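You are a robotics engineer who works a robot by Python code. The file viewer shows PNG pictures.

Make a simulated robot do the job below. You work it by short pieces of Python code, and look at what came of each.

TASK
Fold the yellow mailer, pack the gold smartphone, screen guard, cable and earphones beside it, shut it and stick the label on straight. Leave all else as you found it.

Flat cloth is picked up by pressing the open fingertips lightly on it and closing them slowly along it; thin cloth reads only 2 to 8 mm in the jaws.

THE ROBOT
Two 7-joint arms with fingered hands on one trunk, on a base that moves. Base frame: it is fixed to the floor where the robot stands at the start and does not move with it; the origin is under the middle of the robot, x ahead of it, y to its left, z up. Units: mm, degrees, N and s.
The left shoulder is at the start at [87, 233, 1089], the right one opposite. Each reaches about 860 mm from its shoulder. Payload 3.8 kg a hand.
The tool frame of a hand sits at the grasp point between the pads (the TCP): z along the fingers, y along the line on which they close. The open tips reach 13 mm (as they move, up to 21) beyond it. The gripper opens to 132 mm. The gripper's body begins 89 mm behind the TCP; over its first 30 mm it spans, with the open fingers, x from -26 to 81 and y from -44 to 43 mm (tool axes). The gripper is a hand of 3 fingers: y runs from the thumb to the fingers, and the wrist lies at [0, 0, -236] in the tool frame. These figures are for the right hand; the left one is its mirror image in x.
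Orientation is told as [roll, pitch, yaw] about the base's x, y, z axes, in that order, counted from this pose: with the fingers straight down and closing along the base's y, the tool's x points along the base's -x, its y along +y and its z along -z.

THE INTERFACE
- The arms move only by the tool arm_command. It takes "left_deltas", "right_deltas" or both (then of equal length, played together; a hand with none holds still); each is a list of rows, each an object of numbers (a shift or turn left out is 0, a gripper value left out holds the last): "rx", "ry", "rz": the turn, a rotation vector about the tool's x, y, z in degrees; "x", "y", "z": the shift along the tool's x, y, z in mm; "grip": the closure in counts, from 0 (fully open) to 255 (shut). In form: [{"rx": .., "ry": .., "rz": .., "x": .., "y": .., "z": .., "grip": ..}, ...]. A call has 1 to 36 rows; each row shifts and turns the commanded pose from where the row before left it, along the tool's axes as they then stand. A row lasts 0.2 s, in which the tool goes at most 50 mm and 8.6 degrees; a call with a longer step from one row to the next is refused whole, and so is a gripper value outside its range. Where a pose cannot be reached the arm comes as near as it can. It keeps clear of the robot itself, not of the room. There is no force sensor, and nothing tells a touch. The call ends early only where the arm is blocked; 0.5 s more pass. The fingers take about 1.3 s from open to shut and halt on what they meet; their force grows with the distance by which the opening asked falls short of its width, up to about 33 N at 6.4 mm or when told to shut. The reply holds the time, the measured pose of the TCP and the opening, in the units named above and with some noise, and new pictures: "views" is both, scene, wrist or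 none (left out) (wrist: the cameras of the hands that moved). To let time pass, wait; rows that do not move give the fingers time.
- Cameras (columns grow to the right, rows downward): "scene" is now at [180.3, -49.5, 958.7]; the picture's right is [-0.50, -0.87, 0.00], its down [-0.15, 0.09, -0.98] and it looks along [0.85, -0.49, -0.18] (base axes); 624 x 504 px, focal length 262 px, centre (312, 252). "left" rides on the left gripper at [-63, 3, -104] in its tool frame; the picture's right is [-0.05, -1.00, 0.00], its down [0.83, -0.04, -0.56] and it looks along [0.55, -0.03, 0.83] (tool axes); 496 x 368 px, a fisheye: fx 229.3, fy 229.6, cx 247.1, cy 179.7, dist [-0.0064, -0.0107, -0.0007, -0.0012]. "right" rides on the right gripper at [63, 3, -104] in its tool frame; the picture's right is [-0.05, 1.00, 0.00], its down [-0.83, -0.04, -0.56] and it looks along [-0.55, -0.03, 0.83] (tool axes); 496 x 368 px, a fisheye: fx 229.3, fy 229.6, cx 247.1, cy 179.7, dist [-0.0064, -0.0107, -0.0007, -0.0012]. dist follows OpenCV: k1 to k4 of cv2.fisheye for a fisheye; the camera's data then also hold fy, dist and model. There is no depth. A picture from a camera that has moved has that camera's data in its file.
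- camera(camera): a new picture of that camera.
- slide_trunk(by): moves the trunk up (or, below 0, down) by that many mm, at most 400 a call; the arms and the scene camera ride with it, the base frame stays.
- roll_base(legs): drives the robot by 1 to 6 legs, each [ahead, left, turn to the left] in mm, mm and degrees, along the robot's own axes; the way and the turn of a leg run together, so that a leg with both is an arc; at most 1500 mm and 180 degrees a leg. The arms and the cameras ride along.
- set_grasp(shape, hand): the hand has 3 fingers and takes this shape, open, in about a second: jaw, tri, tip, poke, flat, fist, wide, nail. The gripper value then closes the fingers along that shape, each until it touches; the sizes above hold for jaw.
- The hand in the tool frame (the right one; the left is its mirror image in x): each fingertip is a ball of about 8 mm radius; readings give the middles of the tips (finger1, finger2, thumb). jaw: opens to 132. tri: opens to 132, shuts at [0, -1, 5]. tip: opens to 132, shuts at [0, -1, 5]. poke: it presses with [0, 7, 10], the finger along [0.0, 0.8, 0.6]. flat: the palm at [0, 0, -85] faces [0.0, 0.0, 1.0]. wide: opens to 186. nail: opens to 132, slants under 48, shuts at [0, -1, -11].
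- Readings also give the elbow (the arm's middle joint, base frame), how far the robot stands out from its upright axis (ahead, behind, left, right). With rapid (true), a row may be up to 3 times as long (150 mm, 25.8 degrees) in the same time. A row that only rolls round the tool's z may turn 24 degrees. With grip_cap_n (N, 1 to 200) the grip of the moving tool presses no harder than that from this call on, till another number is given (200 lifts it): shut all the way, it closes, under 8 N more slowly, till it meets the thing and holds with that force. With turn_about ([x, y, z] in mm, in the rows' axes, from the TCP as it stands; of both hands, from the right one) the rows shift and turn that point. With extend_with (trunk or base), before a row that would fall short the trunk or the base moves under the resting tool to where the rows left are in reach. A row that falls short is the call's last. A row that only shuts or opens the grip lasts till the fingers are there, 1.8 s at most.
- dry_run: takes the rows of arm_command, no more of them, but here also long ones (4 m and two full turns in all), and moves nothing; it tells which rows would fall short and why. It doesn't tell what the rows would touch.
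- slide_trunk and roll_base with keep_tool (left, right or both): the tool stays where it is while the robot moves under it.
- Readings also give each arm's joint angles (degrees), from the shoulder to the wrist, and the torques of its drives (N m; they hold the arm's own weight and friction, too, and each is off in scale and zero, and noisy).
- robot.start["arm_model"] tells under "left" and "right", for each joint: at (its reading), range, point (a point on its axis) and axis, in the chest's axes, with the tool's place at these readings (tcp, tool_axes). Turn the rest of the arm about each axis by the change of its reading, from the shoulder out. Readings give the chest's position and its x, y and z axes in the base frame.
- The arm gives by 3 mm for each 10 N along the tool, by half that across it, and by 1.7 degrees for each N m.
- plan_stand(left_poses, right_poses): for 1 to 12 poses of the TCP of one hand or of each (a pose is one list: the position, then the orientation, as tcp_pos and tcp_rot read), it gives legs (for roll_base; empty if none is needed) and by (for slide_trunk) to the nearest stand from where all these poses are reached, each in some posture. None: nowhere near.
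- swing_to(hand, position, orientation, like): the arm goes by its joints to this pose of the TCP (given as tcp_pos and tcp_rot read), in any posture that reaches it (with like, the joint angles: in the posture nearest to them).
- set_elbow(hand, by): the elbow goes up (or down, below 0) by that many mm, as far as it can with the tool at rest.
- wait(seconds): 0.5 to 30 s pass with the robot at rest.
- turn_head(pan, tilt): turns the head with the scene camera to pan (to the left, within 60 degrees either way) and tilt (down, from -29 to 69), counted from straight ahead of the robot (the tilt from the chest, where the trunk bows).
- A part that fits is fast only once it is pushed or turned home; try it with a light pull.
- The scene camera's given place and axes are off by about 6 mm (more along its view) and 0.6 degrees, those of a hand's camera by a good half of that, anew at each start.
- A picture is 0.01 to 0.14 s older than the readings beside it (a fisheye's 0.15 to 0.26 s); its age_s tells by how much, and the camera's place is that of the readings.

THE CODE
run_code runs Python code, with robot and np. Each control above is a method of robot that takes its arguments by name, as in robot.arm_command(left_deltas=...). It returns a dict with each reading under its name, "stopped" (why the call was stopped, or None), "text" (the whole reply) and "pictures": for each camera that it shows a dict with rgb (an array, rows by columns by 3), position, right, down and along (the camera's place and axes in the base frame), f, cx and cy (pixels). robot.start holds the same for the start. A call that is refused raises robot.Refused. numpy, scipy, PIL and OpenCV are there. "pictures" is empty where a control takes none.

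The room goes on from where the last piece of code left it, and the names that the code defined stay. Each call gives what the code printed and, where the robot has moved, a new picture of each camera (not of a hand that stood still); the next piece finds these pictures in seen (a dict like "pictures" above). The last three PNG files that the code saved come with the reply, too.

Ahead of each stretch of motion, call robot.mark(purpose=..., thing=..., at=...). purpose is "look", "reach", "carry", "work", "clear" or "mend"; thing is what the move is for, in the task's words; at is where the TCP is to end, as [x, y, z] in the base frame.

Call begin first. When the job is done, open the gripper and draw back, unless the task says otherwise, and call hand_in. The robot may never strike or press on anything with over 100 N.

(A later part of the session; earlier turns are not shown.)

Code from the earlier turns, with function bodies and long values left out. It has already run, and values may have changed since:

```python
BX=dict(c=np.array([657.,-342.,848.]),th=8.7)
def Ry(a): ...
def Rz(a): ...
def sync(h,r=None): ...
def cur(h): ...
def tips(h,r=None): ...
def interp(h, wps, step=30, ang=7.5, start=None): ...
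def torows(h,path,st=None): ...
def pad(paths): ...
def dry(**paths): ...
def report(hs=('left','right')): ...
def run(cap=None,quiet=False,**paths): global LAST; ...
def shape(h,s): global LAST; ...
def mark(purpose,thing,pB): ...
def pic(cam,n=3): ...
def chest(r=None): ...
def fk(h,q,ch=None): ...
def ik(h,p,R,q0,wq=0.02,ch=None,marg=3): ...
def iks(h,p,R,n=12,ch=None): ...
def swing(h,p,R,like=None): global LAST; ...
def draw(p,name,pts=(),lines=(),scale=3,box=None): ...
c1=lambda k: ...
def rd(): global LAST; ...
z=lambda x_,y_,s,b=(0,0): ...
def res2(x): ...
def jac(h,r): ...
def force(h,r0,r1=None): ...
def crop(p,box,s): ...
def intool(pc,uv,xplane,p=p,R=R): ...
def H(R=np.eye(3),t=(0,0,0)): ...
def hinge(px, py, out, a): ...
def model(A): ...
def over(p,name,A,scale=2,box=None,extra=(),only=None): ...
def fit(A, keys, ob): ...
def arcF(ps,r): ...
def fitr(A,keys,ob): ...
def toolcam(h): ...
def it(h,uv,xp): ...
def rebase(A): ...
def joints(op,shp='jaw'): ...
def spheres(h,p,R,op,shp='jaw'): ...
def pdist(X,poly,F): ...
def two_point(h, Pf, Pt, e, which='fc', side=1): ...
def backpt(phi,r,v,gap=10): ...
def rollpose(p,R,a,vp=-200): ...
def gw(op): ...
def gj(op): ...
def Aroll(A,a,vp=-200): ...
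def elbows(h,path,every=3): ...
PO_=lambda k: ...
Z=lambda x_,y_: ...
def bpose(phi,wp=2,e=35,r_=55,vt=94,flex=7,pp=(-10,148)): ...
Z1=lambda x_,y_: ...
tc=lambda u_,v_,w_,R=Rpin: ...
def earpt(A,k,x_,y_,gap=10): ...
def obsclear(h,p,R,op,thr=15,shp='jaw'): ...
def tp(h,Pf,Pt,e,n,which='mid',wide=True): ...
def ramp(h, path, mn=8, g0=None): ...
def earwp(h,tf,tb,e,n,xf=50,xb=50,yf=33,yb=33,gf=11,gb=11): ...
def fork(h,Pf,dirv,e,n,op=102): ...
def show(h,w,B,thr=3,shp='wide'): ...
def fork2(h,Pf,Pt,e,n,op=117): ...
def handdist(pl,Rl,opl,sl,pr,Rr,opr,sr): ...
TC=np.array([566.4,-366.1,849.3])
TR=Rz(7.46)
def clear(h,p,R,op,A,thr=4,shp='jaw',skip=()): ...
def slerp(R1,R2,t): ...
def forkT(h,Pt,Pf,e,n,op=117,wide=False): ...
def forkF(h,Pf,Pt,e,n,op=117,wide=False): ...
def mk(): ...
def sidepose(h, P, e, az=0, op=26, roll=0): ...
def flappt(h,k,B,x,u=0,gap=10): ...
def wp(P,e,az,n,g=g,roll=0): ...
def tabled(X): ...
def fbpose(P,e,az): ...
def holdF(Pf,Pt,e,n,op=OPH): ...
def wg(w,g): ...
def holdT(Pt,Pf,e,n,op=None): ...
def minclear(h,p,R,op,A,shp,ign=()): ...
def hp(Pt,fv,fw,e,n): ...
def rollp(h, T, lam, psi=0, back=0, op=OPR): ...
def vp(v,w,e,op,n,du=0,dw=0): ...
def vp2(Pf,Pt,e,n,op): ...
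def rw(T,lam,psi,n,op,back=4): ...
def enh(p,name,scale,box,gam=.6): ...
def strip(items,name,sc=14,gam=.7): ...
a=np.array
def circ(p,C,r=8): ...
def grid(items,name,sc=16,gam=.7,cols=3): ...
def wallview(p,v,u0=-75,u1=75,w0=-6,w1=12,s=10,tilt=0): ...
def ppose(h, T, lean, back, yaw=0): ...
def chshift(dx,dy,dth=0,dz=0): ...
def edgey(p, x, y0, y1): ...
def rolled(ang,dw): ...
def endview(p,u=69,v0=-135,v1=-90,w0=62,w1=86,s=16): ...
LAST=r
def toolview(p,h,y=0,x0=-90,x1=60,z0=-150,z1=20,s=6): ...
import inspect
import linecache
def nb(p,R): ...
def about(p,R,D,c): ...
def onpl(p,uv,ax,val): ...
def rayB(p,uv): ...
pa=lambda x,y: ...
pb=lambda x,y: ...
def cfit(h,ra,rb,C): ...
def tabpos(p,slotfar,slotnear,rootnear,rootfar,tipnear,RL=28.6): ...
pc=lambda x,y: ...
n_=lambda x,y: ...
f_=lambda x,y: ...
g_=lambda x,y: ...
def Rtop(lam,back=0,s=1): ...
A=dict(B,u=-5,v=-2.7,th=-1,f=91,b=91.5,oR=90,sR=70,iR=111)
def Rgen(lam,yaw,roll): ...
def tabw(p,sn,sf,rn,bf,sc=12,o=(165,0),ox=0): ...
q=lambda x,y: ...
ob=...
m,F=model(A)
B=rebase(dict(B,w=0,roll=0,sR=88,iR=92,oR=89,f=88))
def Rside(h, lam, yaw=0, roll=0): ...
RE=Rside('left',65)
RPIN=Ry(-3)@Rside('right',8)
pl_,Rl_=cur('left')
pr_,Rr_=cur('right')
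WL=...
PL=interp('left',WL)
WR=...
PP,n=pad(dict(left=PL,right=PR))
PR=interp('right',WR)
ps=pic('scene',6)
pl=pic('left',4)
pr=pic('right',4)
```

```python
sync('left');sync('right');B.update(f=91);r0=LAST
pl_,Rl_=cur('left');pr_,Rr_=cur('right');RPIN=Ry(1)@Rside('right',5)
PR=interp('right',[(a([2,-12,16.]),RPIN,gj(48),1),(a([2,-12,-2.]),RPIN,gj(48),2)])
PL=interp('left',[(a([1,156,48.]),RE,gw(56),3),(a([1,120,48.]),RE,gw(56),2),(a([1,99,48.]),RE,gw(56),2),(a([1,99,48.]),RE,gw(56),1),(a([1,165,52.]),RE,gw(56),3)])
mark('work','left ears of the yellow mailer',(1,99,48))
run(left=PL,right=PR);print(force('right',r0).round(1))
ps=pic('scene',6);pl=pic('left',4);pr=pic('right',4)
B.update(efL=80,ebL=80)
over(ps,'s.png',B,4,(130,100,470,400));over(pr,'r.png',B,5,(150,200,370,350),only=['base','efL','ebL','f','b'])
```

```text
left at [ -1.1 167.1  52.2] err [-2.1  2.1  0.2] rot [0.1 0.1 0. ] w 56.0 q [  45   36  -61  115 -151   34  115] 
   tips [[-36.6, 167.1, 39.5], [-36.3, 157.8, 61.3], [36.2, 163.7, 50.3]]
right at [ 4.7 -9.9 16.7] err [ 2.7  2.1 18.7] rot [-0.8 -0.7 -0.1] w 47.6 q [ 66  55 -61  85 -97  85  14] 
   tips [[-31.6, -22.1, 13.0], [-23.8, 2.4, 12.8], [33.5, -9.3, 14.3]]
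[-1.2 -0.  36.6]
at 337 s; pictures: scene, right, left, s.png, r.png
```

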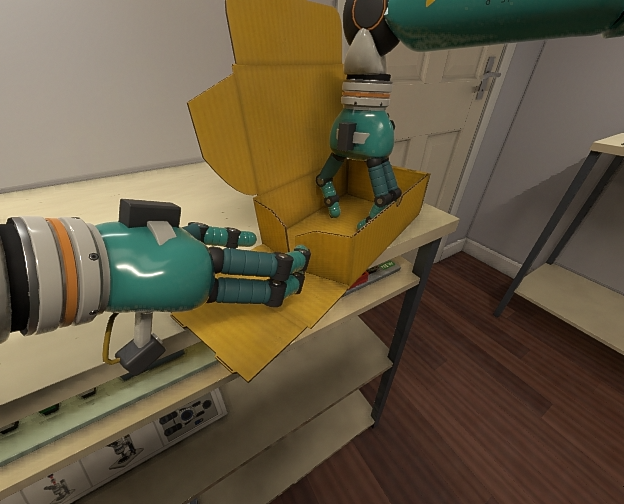

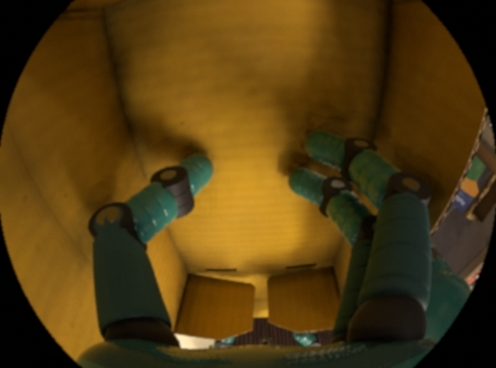

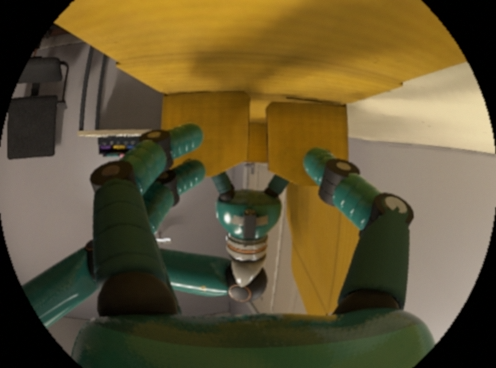

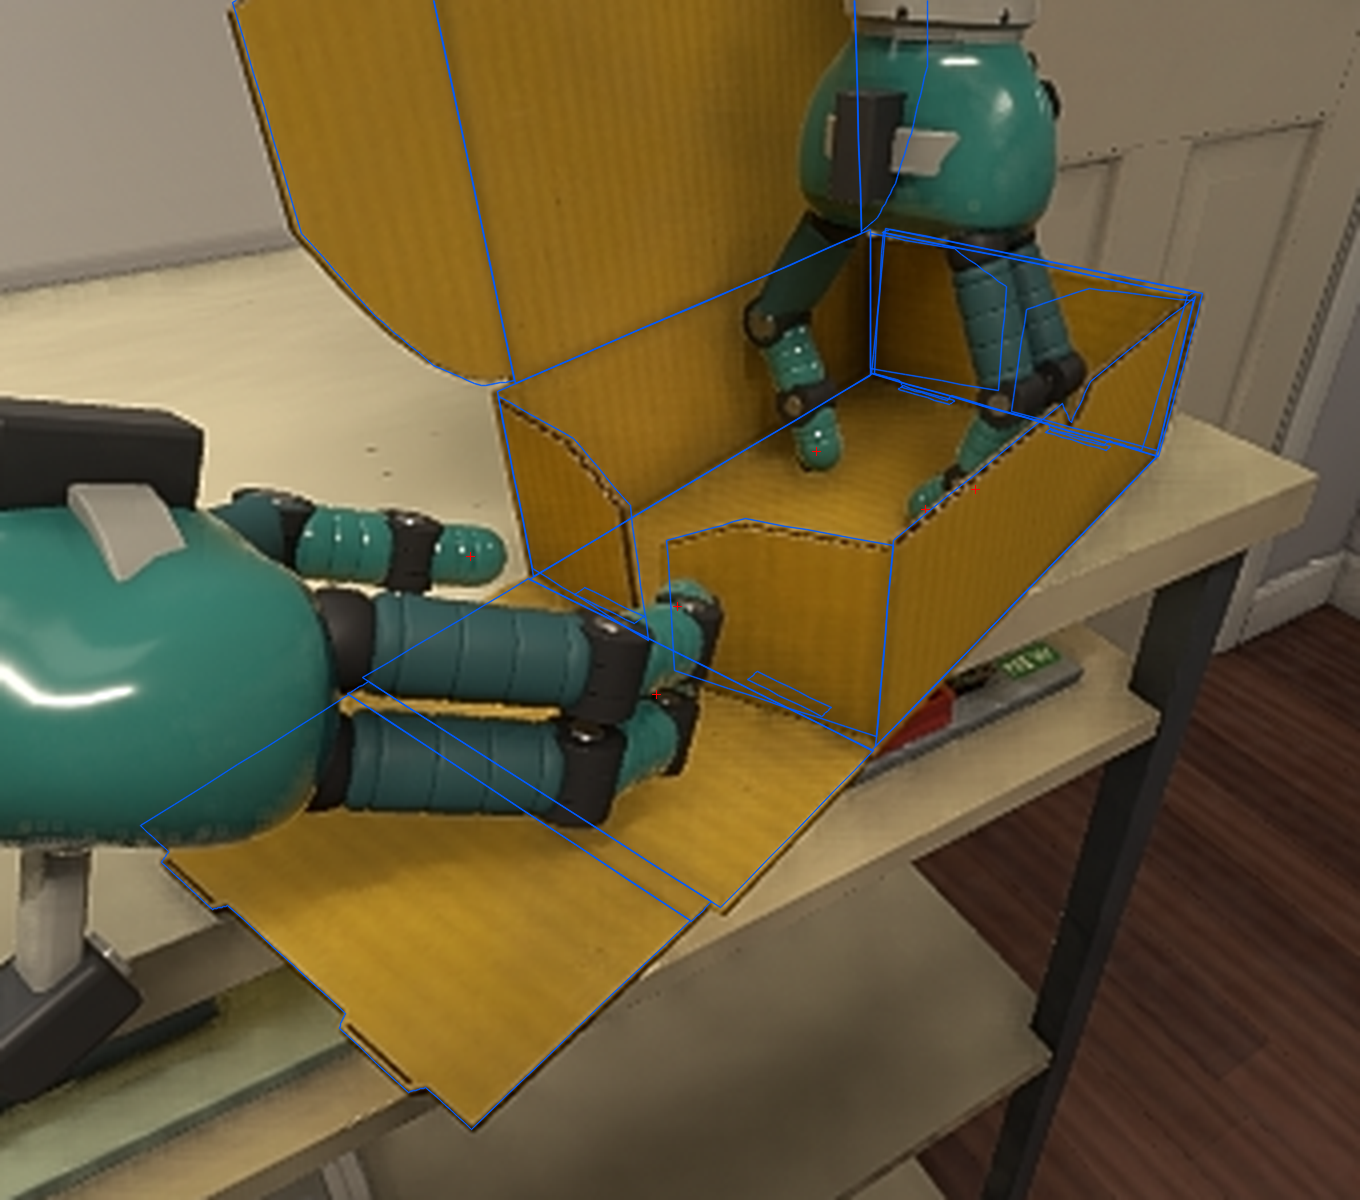

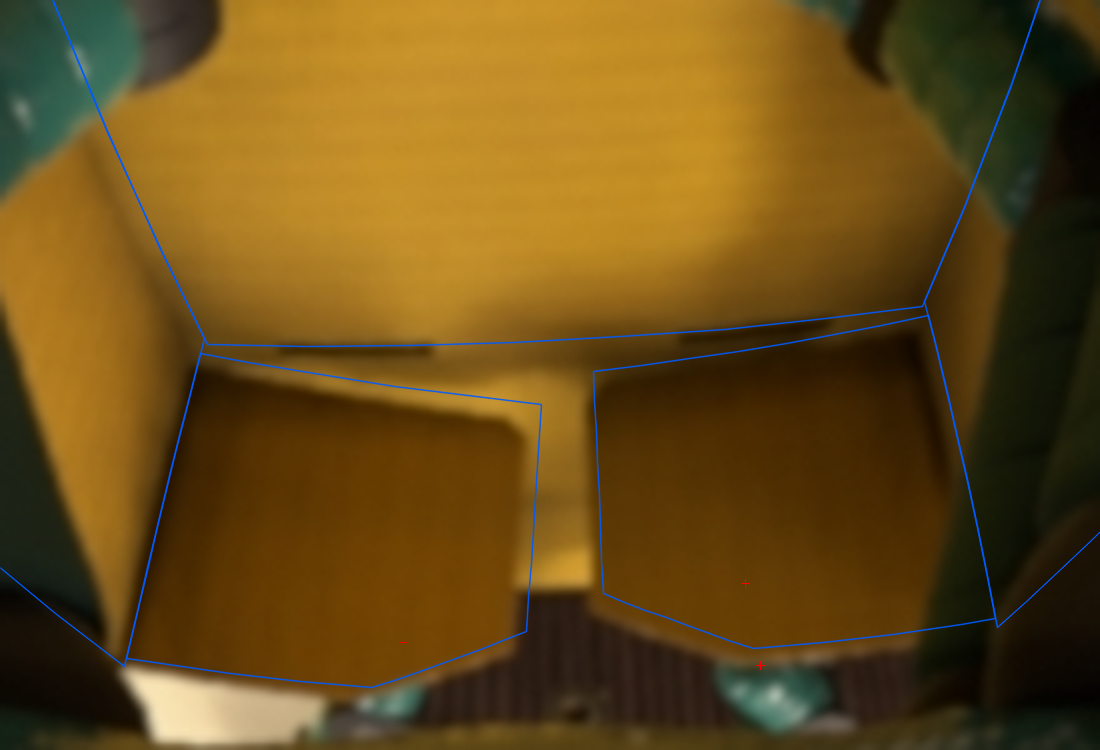

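```python
def fpose(T,lam,op,back=3,psi=0):
    p,R=rollp('left',(0,0,0),lam,psi,back,op);return a(T,float)-R@[0,op/2+8,4.5],R
def tw(T,lam,n,op=44,back=3): p,R=rollp('left',T,lam,0,back,op);return (p,R,gw(op),n)
def fw(T,lam,n,op=44,back=3): p,R=fpose(T,lam,op,back);return (p,R,gw(op),n)
pl_,Rl_=cur('left');w1=fw((-46,290,-36),88,3)
W0=[(pl_+[-8,55,18],slerp(Rl_,w1[1],.25),gw(44),3),(a([-36,285,50.]),slerp(Rl_,w1[1],.7),gw(44),5),fw((-46,298,20),86,4),w1,fw((-46,232,-34),88,2)]
PL0=interp('left',W0)
for w in PL0: c=clear('left',w[0],w[1],44,B,14,'wide');o=obsclear('left',w[0],w[1],44);print(w[0].round(),c,o)
W1=[fw((-46,228,5),82,2),fw((-44,220,45),72,2),fw((-32,206,84),60,3),tw((-10,214,60),55,2),tw((2,186,58),55,2),tw((3,157,62),55,2),tw((3,130,62),53,3)]
PL1=interp('left',W1,start=PL0[-1])
def flapang(w,op=44):
    nm,X,r=spheres('left',w[0],w[1],op,'wide')
    for o in np.arange(100,-1,-2.):
        m,F=model(dict(B,oL=o));d=np.minimum(pdist(X,m['oL'],F['oL']),pdist(X,m['iL'],F['iL']))-r
        if d.min()<0: return o,nm[d.argmin()]
for w in PL1: print(w[0].round(),flapang(w),clear('left',w[0],w[1],44,B,10,'wide',skip=('oL','sL','iL')))
dry(left=PL0+PL1);elbows('left',PL0+PL1,4)
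```

```text
[ -2. 183.  58.] {} {}
[ -4. 202.  64.] {} {}
[ -7. 220.  70.] {} {}
[-13. 233.  66.] {} {}
[-19. 246.  62.] {} {}
[-24. 259.  58.] {} {}
[-30. 272.  54.] {} {}
[-36. 285.  50.] {} {}
[-39. 290.  35.] {} {}
[-41. 295.  20.] {} {}
[-44. 300.   5.] {} {}
[-46. 305. -10.] {} {}
[-46. 302. -28.] {} {}
[-46. 299. -47.] {} {}
[-46. 296. -66.] {} {}
[-46. 267. -65.] {} {}
[-46. 238. -64.] {'fcL1:iL': 5, 'fcL2:iL': 12, 'fbL1:iL': 4, 'fbL2:iL': 10} {}
[-46. 237. -44.] (np.float64(6.0), 'fbL1') {}
[-46. 237. -24.] (np.float64(14.0), 'fcL1') {}
[-45. 235.  -3.] (np.float64(24.0), 'fcL1') {}
[-44. 234.  18.] (np.float64(32.0), 'fbL1') {}
[-40. 231.  32.] (np.float64(38.0), 'fcL1') {}
[-36. 228.  46.] (np.float64(44.0), 'fcL1') {}
[-32. 225.  60.] (np.float64(50.0), 'fcL1') {}
[-21. 213.  74.] (np.float64(58.0), 'fcL1') {}
[-10. 200.  87.] (np.float64(64.0), 'fcL1') {}
[ -4. 186.  86.] (np.float64(70.0), 'fcL1') {}
[  2. 172.  85.] (np.float64(76.0), 'fctip') {}
[  2. 158.  87.] (np.float64(84.0), 'fctip') {}
[  3. 143.  89.] (np.float64(92.0), 'fctip') {}
[  3. 134.  89.] (np.float64(96.0), 'fctip') {}
[  3. 125.  89.] (np.float64(100.0), 'fctip') {'thtip:efL': 9, 'thtip:ebL': 6}
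[  3. 116.  89.] (np.float64(100.0), 'fbL0') {'thtip:efL': 4, 'thL0:efL': 7, 'thtip:ebL': -1, 'thL0:ebL': 4}
every row is in reach
left fingertips at the last pose, as now bent (base frame): [[520.0, -418.0, 963.0], [541.0, -405.0, 963.0], [509.0, -372.0, 906.0]]
0 [  42   39  -58  117 -148   32  118] 0.0 elbow [ 41. 697. 134.] wrist [  3. 400. 151.]
4 [  26   45  -51  124 -136   20  129] 0.0 elbow [ -7. 773. 115.] wrist [ -5. 474. 122.]
8 [  15   48  -53  123 -125    3  139] 0.0 elbow [-53. 820. 108.] wrist [-35. 525.  63.]
12 [  18   48  -67  111 -123  -17  153] 0.0 elbow [-48. 811. 105.] wrist [-59. 537. -15.]
16 [  23   36  -71   97 -125  -20  156] 0.0 elbow [-46. 743.  73.] wrist [-59. 473. -56.]
20 [   8   25  -40  122 -144   35  163] 0.0 elbow [-132.  742.   34.] wrist [-57. 458.  91.]
24 [  19   11  -30  127 -149   74  169] 0.0 elbow [-107.  645.   29.] wrist [-34. 412. 200.]
28 [  29    4  -29  117 -150   77  169] 0.0 elbow [-85. 580.  45.] wrist [-10. 351. 222.]
32 [  34   -1  -29  108 -154   78  169] 0.0 elbow [-82. 539.  60.] wrist [-10. 304. 231.]
at 337 s; pictures: scene
```

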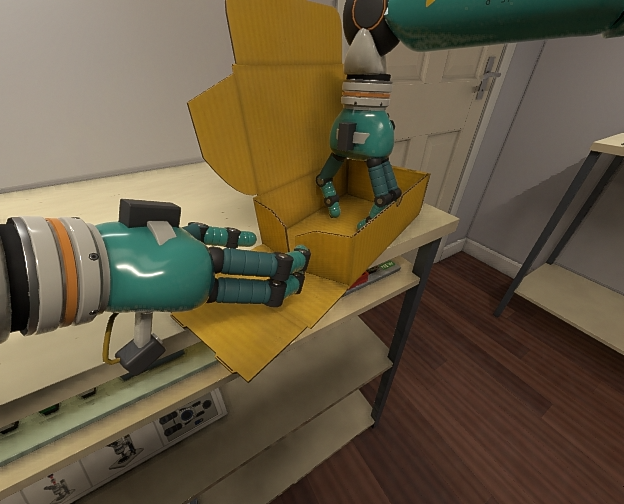

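```python
W2=[tw((3,131,63),27,4),tw((3,130,62),12,3),tw((3,128.5,58),4,2,44),tw((3,128,48),3,2,40),tw((3,127.5,39),4,2,32),tw((3,127,32),7,2,22),tw((3,126,28),10,2,10)]
PL2=interp('left',W2,start=PL1[-1])
dry(left=PL0[::2]+PL1[::2]+PL2);elbows('left',PL0+PL1+PL2,4)
iks('left',*W2[-1][:2],n=14)
```

```text
every row is in reach
left fingertips at the last pose, as now bent (base frame): [[525.0, -428.0, 884.0], [546.0, -416.0, 885.0], [501.0, -359.0, 873.0]]
0 [  42   39  -58  117 -148   32  118] 0.0 elbow [ 41. 697. 134.] wrist [  3. 400. 151.]
4 [  26   45  -51  124 -136   20  129] 0.0 elbow [ -7. 773. 115.] wrist [ -5. 474. 122.]
8 [  15   48  -53  123 -125    3  139] 0.0 elbow [-53. 820. 108.] wrist [-35. 525.  63.]
12 [  18   48  -67  111 -123  -17  153] 0.0 elbow [-48. 811. 105.] wrist [-59. 537. -15.]
16 [  23   36  -71   97 -125  -20  156] 0.0 elbow [-46. 743.  73.] wrist [-59. 473. -56.]
20 [   8   25  -40  122 -144   35  163] 0.0 elbow [-132.  742.   34.] wrist [-57. 458.  91.]
24 [  19   11  -30  127 -149   74  169] 0.0 elbow [-107.  645.   29.] wrist [-34. 412. 200.]
28 [  29    4  -29  117 -150   77  169] 0.0 elbow [-85. 580.  45.] wrist [-10. 351. 222.]
32 [  34   -1  -29  108 -154   78  169] 0.0 elbow [-82. 539.  60.] wrist [-10. 304. 231.]
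36 [  50  -12  -24   91 -161  103  169] 1.5 elbow [-70. 451. 119.] wrist [ -8. 214. 291.]
40 [  65  -16  -23   67 -161  111  169] 4.1 elbow [-61. 401. 182.] wrist [ -5. 133. 302.]
44 [  67  -17  -24   61 -161  110  169] 3.3 elbow [-63. 394. 191.] wrist [ -6. 116. 285.]
48 [  60  -14  -26   71 -161  108  169] 4.1 elbow [-62. 418. 159.] wrist [ -5. 146. 270.]
49 [  58  -14  -27   73 -161  108  169] 4.1 elbow [-63. 425. 151.] wrist [ -5. 155. 267.]
[ 94  12 -84  75  83 -70  20] elbow [ 54. 441. 328.]
[  84   10  -70   75 -111   82 -163] elbow [ 48. 448. 273.]
[  55  -20  -19   73    6 -110  -17] elbow [-95. 413. 143.]
[ 131   -3 -138   74  -17   31  169] elbow [-64. 367. 471.]
[  55  -20  -19   73    6 -110  -17] elbow [-95. 413. 143.]
[ 102   12  -96   75  -86   60 -159] elbow [ 46. 431. 369.]
[ 69   0 -48  74  46 -98   7] elbow [  6. 445. 195.]
[  66   -3  -42   74   39 -102    3] elbow [-11. 441. 179.]
[ 72   3 -53  74  52 -94  10] elbow [ 20. 447. 212.]
[ 134   -7 -144   74   -2   30  159] elbow [-85. 358. 473.]
[ 75   5 -57  75  56 -92  12] elbow [ 28. 448. 225.]
at 337 s; pictures: scene
```

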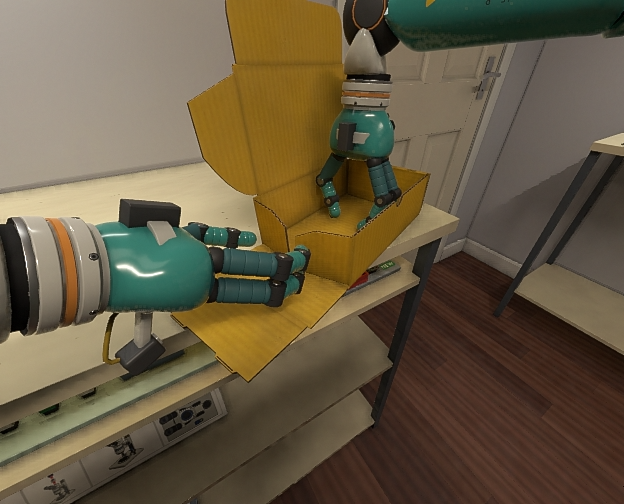

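```python
for back in(3,15,25,35,45):
  for psi in(0,-12,12):
    q=a([34,-1,-29,108,-154,78,169.]);s=''
    for T,lam,op in(((3,130,62),53,44),((3,130,62),12,44),((3,128,48),3,40),((3,126,28),8,10)):
        p,R=rollp('left',T,lam,psi,back,op);q,e=ik('left',p,R,q);s+=' %s %.0f'%(q.round().astype(int).tolist(),e)
    print(back,psi,s)
```

```text
3 0  [34, -1, -29, 108, -154, 78, 169] 0 [62, -15, -23, 73, -161, 110, 169] 4 [69, -17, -24, 59, -161, 110, 169] 3 [60, -14, -27, 71, -161, 109, 169] 4
3 -12  [30, -7, -26, 109, -161, 78, 169] 20 [63, -15, -18, 70, -161, 110, 169] 34 [72, -18, -17, 51, -161, 109, 169] 31 [61, -15, -21, 67, -161, 108, 169] 33
3 12  [38, 1, -26, 103, -139, 78, 157] 0 [66, -7, -33, 74, -145, 106, 168] 0 [71, -11, -35, 62, -146, 107, 166] 0 [64, -7, -36, 71, -146, 105, 167] 0
15 0  [32, -2, -31, 110, -161, 76, 169] 22 [63, -12, -31, 76, -161, 109, 169] 27 [69, -15, -33, 62, -161, 109, 169] 23 [61, -11, -34, 73, -161, 107, 169] 26
15 -12  [29, -4, -28, 110, -161, 75, 169] 53 [65, -13, -26, 71, -161, 109, 169] 55 [76, -18, -26, 48, -161, 108, 169] 49 [63, -13, -29, 67, -161, 108, 169] 55
15 12  [34, 1, -32, 110, -156, 75, 166] 0 [61, -10, -37, 82, -160, 108, 169] 0 [66, -13, -39, 71, -160, 109, 168] 0 [59, -9, -40, 79, -161, 106, 168] 0
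25 0  [32, 0, -32, 111, -161, 73, 169] 50 [64, -10, -37, 78, -161, 108, 169] 46 [71, -14, -40, 63, -161, 109, 169] 40 [62, -9, -41, 75, -161, 106, 169] 46
25 -12  [29, -2, -29, 110, -161, 73, 169] 81 [68, -12, -32, 69, -161, 109, 169] 73 [82, -20, -32, 39, -161, 105, 169] 63 [66, -12, -35, 65, -161, 107, 169] 73
25 12  [33, 3, -35, 112, -161, 72, 169] 19 [62, -7, -42, 85, -161, 106, 169] 19 [67, -11, -46, 74, -161, 108, 169] 15 [60, -6, -46, 82, -161, 104, 169] 20
35 0  [31, 2, -33, 111, -161, 70, 169] 78 [67, -8, -43, 78, -161, 107, 169] 66 [73, -14, -46, 63, -161, 108, 169] 57 [65, -8, -46, 75, -161, 106, 169] 65
35 -12  [30, 0, -29, 111, -161, 70, 169] 109 [72, -12, -39, 66, -161, 109, 169] 91 [82, -20, -40, 40, -161, 105, 169] 77 [71, -13, -42, 60, -161, 107, 169] 90
35 12  [33, 5, -36, 112, -161, 69, 169] 47 [64, -5, -47, 87, -161, 104, 169] 41 [68, -9, -52, 76, -161, 107, 169] 34 [62, -4, -51, 84, -161, 103, 169] 41
45 0  [31, 4, -33, 111, -161, 68, 169] 106 [70, -8, -48, 77, -161, 107, 169] 86 [76, -15, -53, 59, -161, 108, 169] 74 [68, -8, -52, 73, -161, 106, 169] 85
45 -12  [30, 2, -30, 111, -161, 69, 169] 137 [85, -20, -44, 41, -161, 105, 169] 108 [83, -20, -48, 42, -161, 106, 169] 91 [81, -20, -48, 41, -161, 104, 169] 105
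45 12  [33, 6, -37, 112, -161, 66, 169] 76 [66, -3, -52, 87, -161, 104, 169] 63 [71, -7, -57, 77, -161, 106, 169] 54 [64, -3, -56, 84, -161, 102, 169] 63
at 337 s; pictures: none, as the robot has not moved
```

```python
def tw(T,lam,n,op=44,back=0,psi=9): p,R=rollp('left',T,lam,psi,back,op);return (p,R,gw(op),n)
def fw(T,lam,n,op=44,back=0,psi=0): p,R=fpose(T,lam,op,back,psi);return (p,R,gw(op),n)
w1=fw((-46,286,-34),88,2)
W0=[(pl_+[-8,55,18],slerp(Rl_,w1[1],.25),gw(44),3),(a([-36,285,50.]),slerp(Rl_,w1[1],.7),gw(44),5),fw((-46,296,20),86,4),w1,fw((-46,234,-32),88,2)]
PL0=interp('left',W0)
W1=[fw((-46,228,5),82,2),fw((-44,220,45),72,2),fw((-32,206,84),60,3,psi=3),tw((-10,214,60),55,2,psi=6),tw((2,186,58),55,2),tw((3,160,62),55,2)]
PL1=interp('left',W1,start=PL0[-1])
W1b=[tw((3,132,62),53,3)]
W2=[tw((3,131,63),27,4),tw((3,130,62),12,3),tw((3,128.5,58),4,2,44),tw((3,128,48),3,2,40),tw((3,127.5,39),4,2,32),tw((3,127,32),7,2,22),tw((3,126,28),10,2,10)]
elbows('left',PL0+PL1+interp('left',W1b+W2,start=PL1[-1]),5)
for w in PL0+PL1: c=clear('left',w[0],w[1],44,B,8,'wide',skip=('oL','sL','iL'));c and print(w[0].round(),c)
mark('reach','left side flap of the yellow mailer',PL0[-1][0])
r0=LAST;run(left=PL0,quiet=True)
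mark('work','left side wall of the yellow mailer',PL1[-1][0])
run(left=PL1);report(['right'])
ps=pic('scene',4);pr=pic('right',4)
over(ps,'s.png',dict(B,oL=78,sL=15,iL=10),4,(130,100,470,400));enh(pr,'r.png',5,(150,200,370,350),.7)
```

```text
0 [  42   39  -59  117 -147   32  118] 0.0 elbow [ 42. 696. 136.] wrist [  4. 400. 152.]
5 [  25   48  -53  124 -130   15  131] 0.0 elbow [ -9. 787. 122.] wrist [ -5. 488. 111.]
10 [  22   52  -66  117 -119  -12  147] 0.0 elbow [-24. 814. 127.] wrist [-39. 534.  26.]
15 [  29   38  -76   97 -124  -23  158] 0.0 elbow [-20. 737.  88.] wrist [-46. 476. -54.]
20 [  16   29  -41  124 -140   41  169] 0.0 elbow [-84. 736.  50.] wrist [-36. 450. 120.]
25 [  32   17  -30  118 -132   73  167] 0.0 elbow [-33. 628.  65.] wrist [ 19. 379. 222.]
30 [  41   11  -32  106 -133   72  166] 0.0 elbow [-19. 573.  85.] wrist [ 30. 315. 229.]
35 [  57   -2  -30   88 -142   98  169] 0.0 elbow [-19. 469. 142.] wrist [ 16. 213. 291.]
40 [  73  -11  -33   60 -144  108  168] 0.0 elbow [-33. 400. 213.] wrist [  1. 116. 300.]
45 [  68   -9  -34   64 -145  106  168] 0.0 elbow [-31. 414. 192.] wrist [  3. 129. 277.]
48 [  63   -7  -34   72 -145  104  168] 0.0 elbow [-27. 435. 169.] wrist [  7. 155. 267.]
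left at [  1.8 147.8  89.9] err [0.9 1.2 0.7] rot [-0.1 -0.3 -0. ] w 42.9 q [  34    6  -25  109 -135   78  158] 
   tips [[-13.5, 128.3, 111.7], [9.5, 124.2, 111.1], [3.9, 162.4, 61.8]]
right at [  4.6 -10.1  16.9] err [ 2.6  1.9 18.9] rot [-0.8 -0.7 -0.1] w 46.8 q [ 66  55 -61  85 -97  85  14] 
   tips [[-31.8, -21.3, 11.8], [-25.7, 2.4, 12.4], [33.4, -9.4, 14.5]]
at 345 s; pictures: scene, left, s.png, r.png
```

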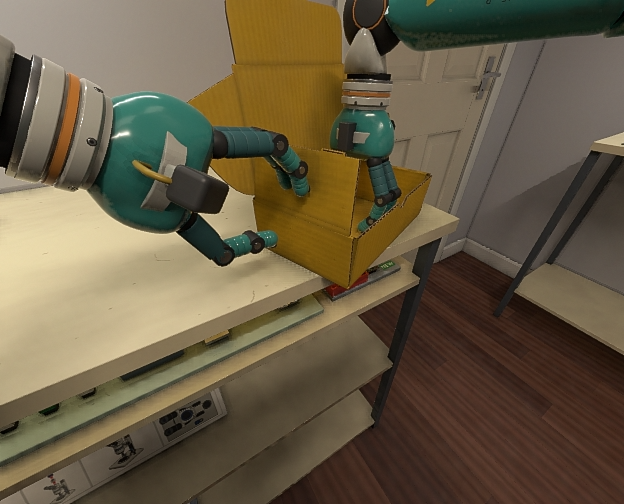

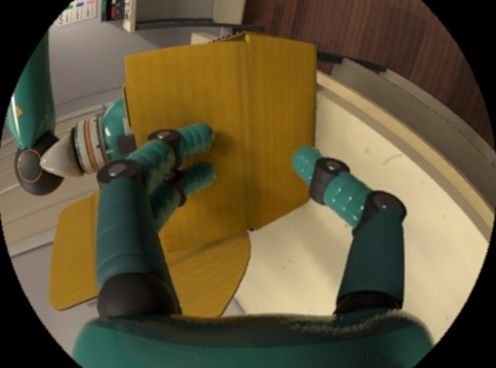

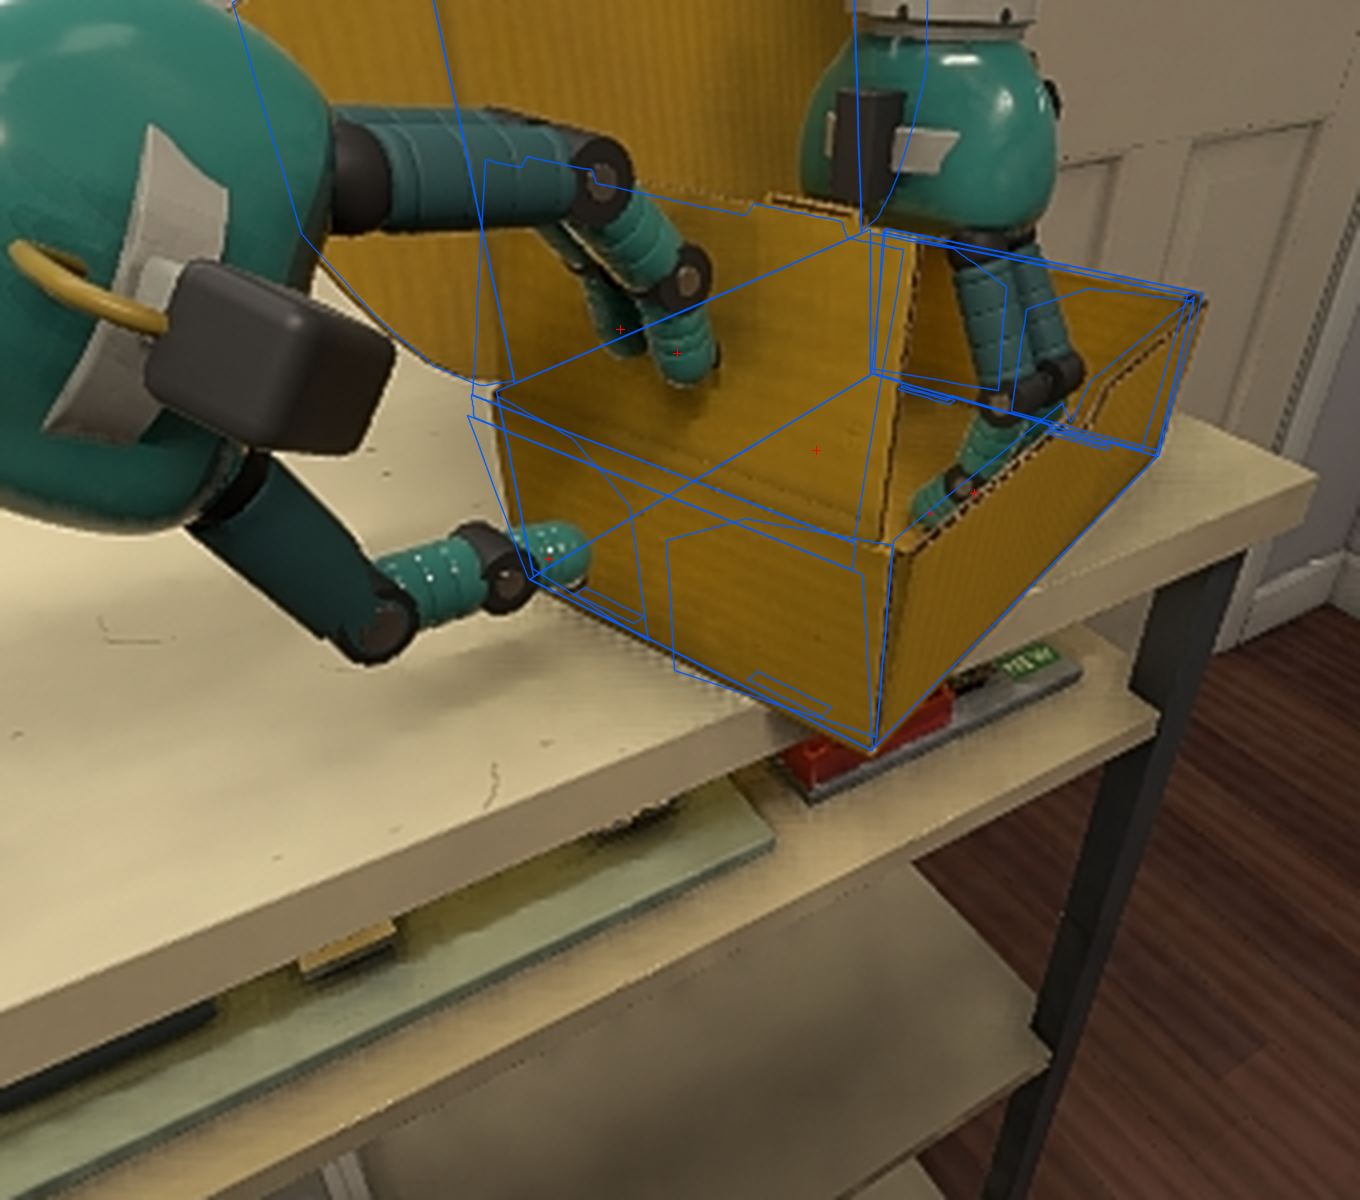

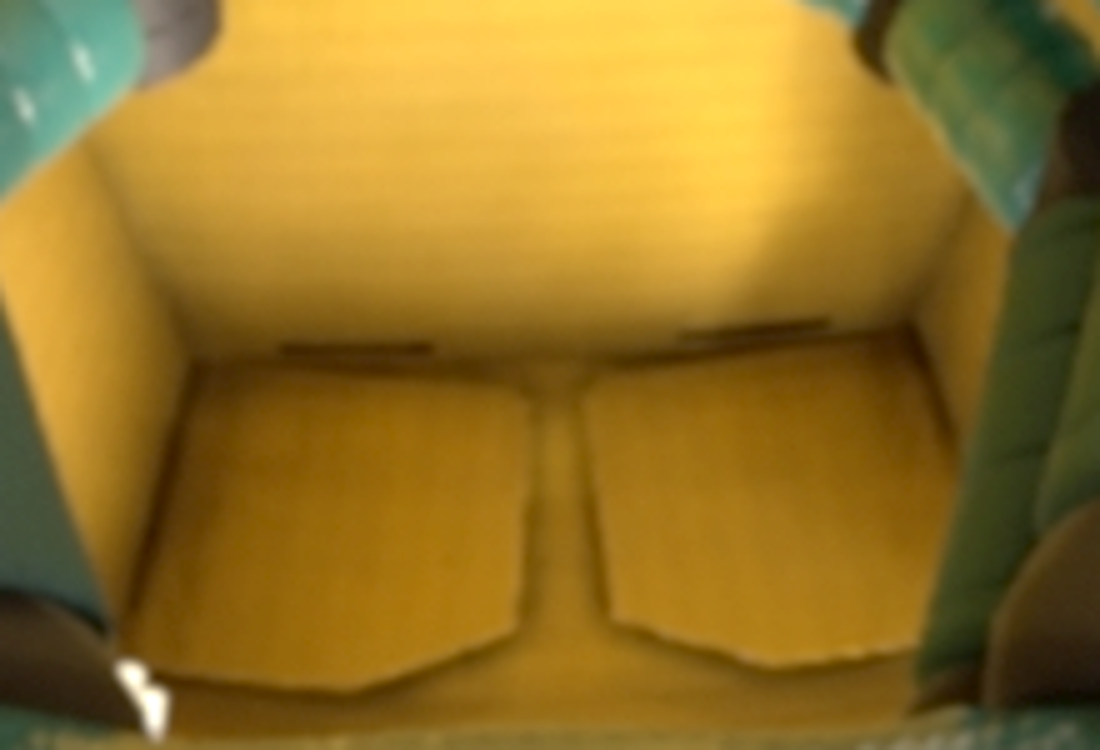

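```python
PL=interp('left',[tw((3,131,62),53,3),tw((3,129.5,63),27,4),tw((3,128.5,62),12,3)])
mark('work','left inner wall of the yellow mailer',PL[-1][0])
run(left=PL);report(['right'])
ps=pic('scene',4);pr=pic('right',4);pl=pic('left',4)
B.update(f=85)
over(ps,'s.png',dict(B,oL=88,sL=60,iL=45),4,(130,100,470,400),only=['base','oL','sL','iL','f']);enh(pl,'l.png',3,(60,0,460,300),.7)
```

```text
left at [ -1.3 100.8  72.5] err [ 0.2  0.4 -0.1] rot [-0.  -0.1 -0.1] w 43.4 q [  68   -6  -34   72 -140  105  170] 
   tips [[-18.0, 72.4, 73.6], [5.1, 68.8, 72.9], [3.1, 130.5, 62.0]]
right at [  4.6 -10.1  16.9] err [ 2.6  1.9 18.9] rot [-0.8 -0.7 -0.1] w 46.8 q [ 66  55 -61  85 -97  85  14] 
   tips [[-31.8, -21.3, 11.8], [-25.7, 2.4, 12.4], [33.4, -9.4, 14.5]]
at 347 s; pictures: scene, left, s.png, l.png
```

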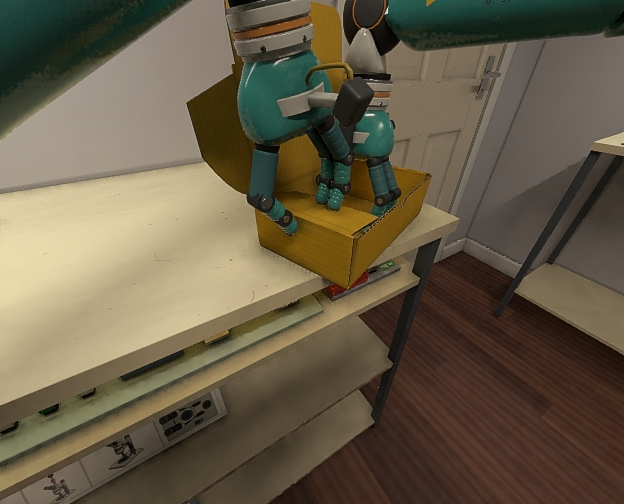

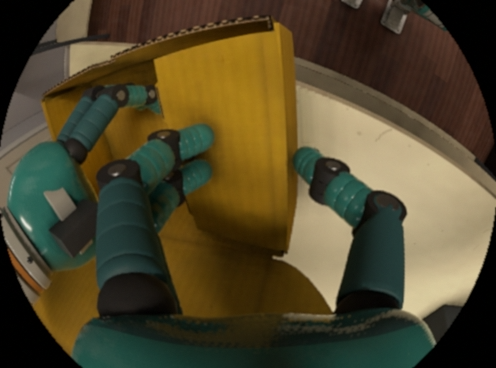

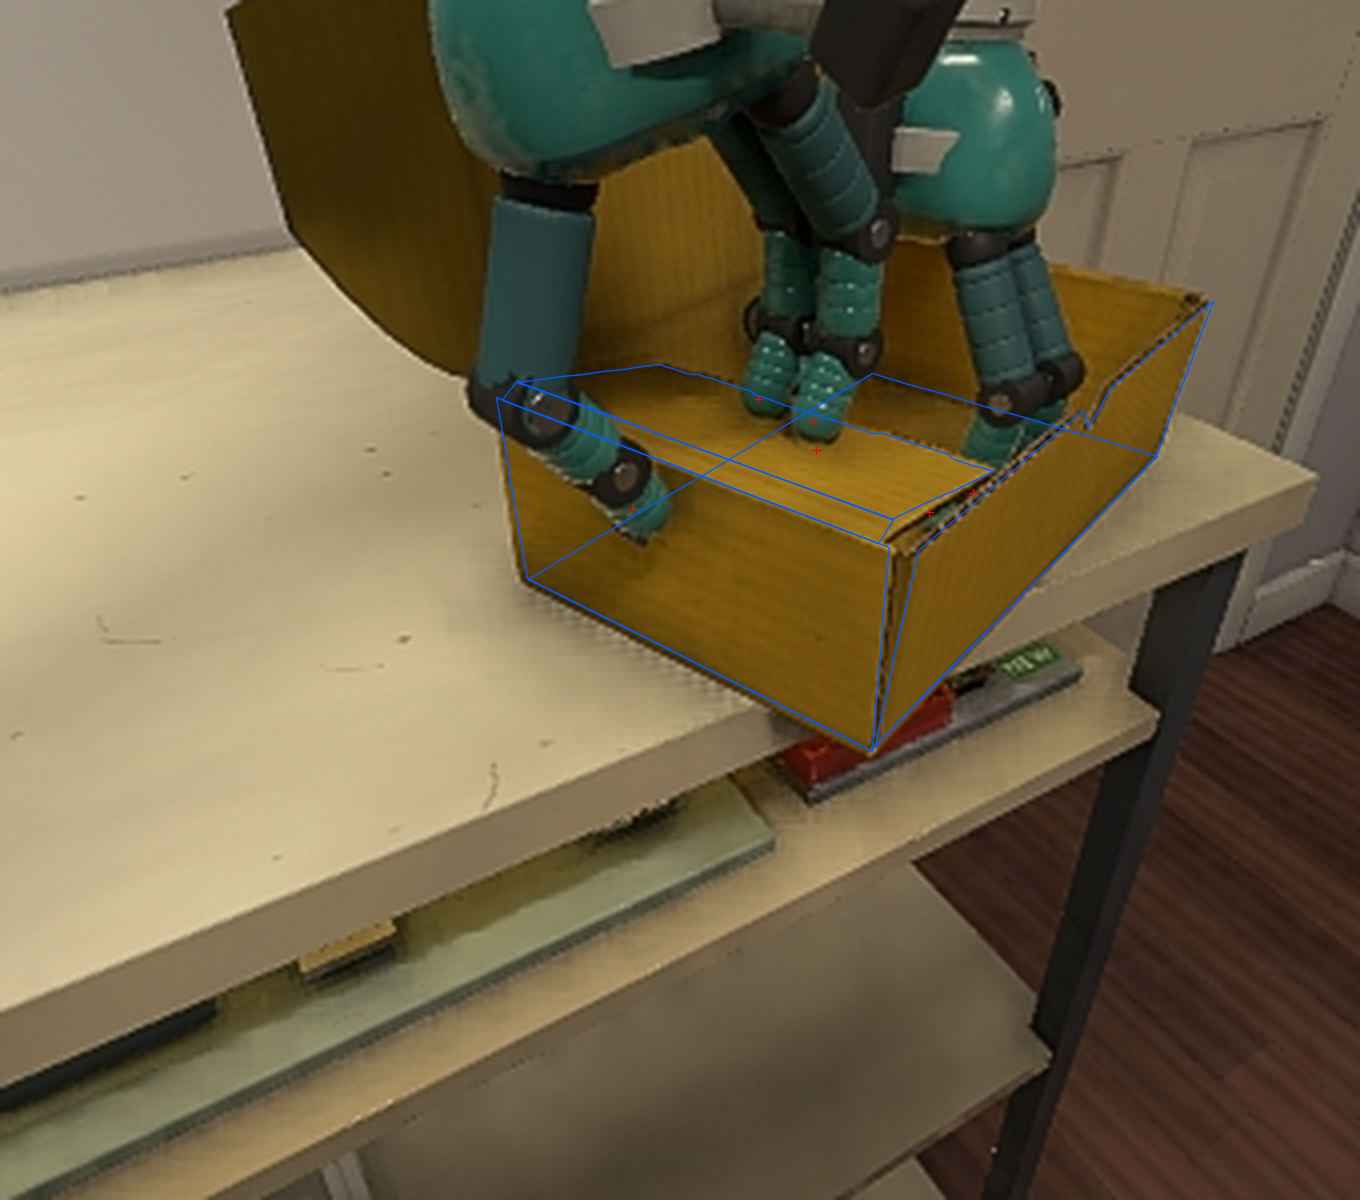

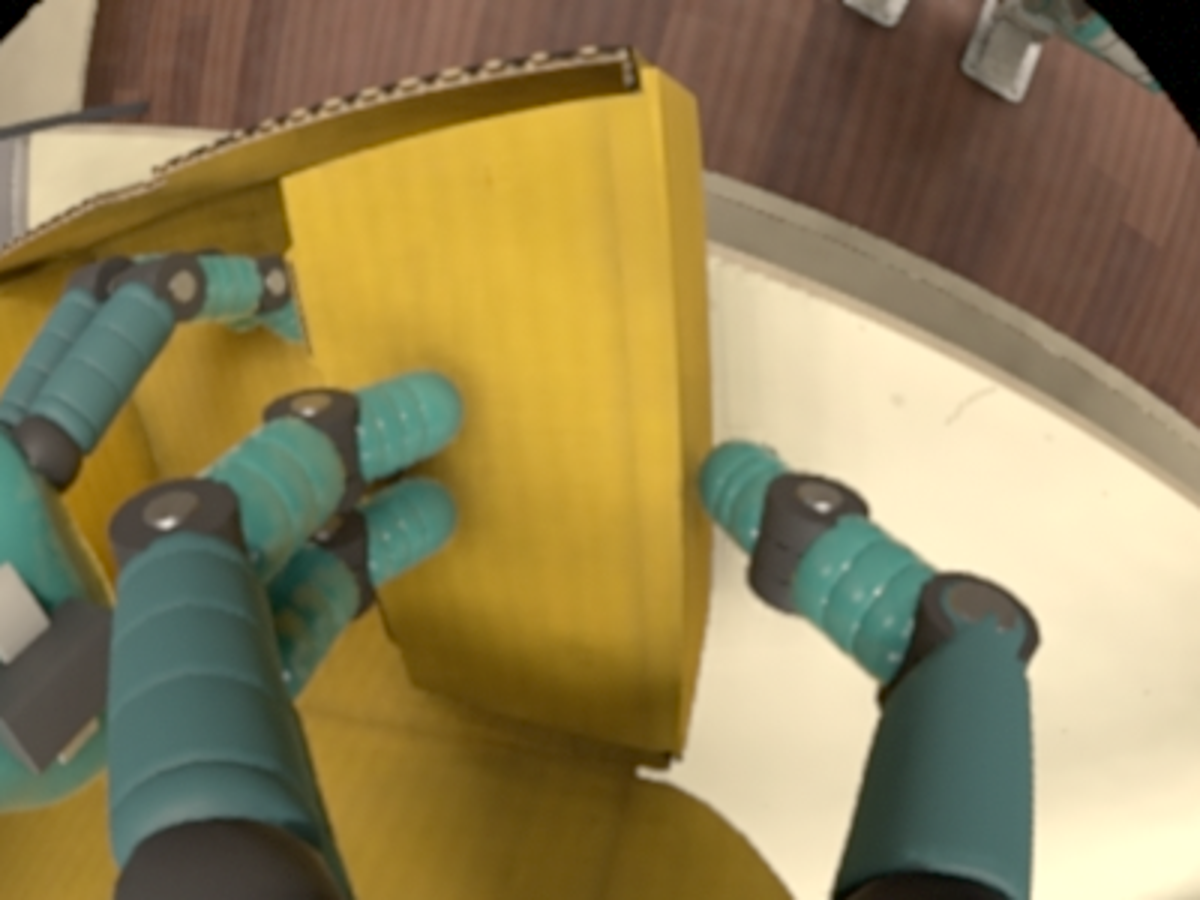

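```python
PL=interp('left',[tw((3,127.5,57),4,2,44,psi=10),tw((3,127,47),3,2,40,psi=10),tw((3,126.5,37),4,2,32,psi=10),tw((3,126,31),5,2,22,psi=10),tw((3,125.5,28),6,2,11,psi=10)])
PL=ramp('left',PL,5);PL+=[PL[-1]]
dry(left=PL)
run(left=PL);report(['right']);print(LAST['left_fingertips'])
ps=pic('scene',6);pr=pic('right',8);pl=pic('left',6)
over(ps,'s.png',dict(B,oL=88,sL=65,iL=115),4,(130,100,470,400),only=['base','oL','sL','iL','f']);enh(pl,'l.png',3,(60,0,460,300),.7);enh(pr,'r.png',7,(160,230,360,350),.7)
```

```text
every row is in reach
left fingertips at the last pose, as now bent (base frame): [[515.0, -425.0, 881.0], [538.0, -418.0, 881.0], [507.0, -364.0, 876.0]]
left at [ -0.3 112.9  36.8] err [-1.1  0.2  2.9] rot [-0.  -0.1  0.1] w 23.2 q [  69   -6  -39   66 -139  104  170] 
   tips [[-16.0, 95.0, 34.7], [8.5, 94.7, 35.4], [3.1, 127.4, 32.7]]
right at [  4.6 -10.   16.9] err [ 2.6  2.  18.9] rot [-0.8 -0.8 -0.1] w 46.8 q [ 66  55 -61  85 -97  85  14] 
   tips [[-30.9, -22.4, 12.5], [-25.7, 2.4, 12.3], [33.3, -9.4, 14.5]]
[[-12.4, 20.0, 4.2], [11.8, 16.2, 3.1], [0.9, -15.2, 2.5]]
at 350 s; pictures: scene, left, s.png, l.png, r.png
```

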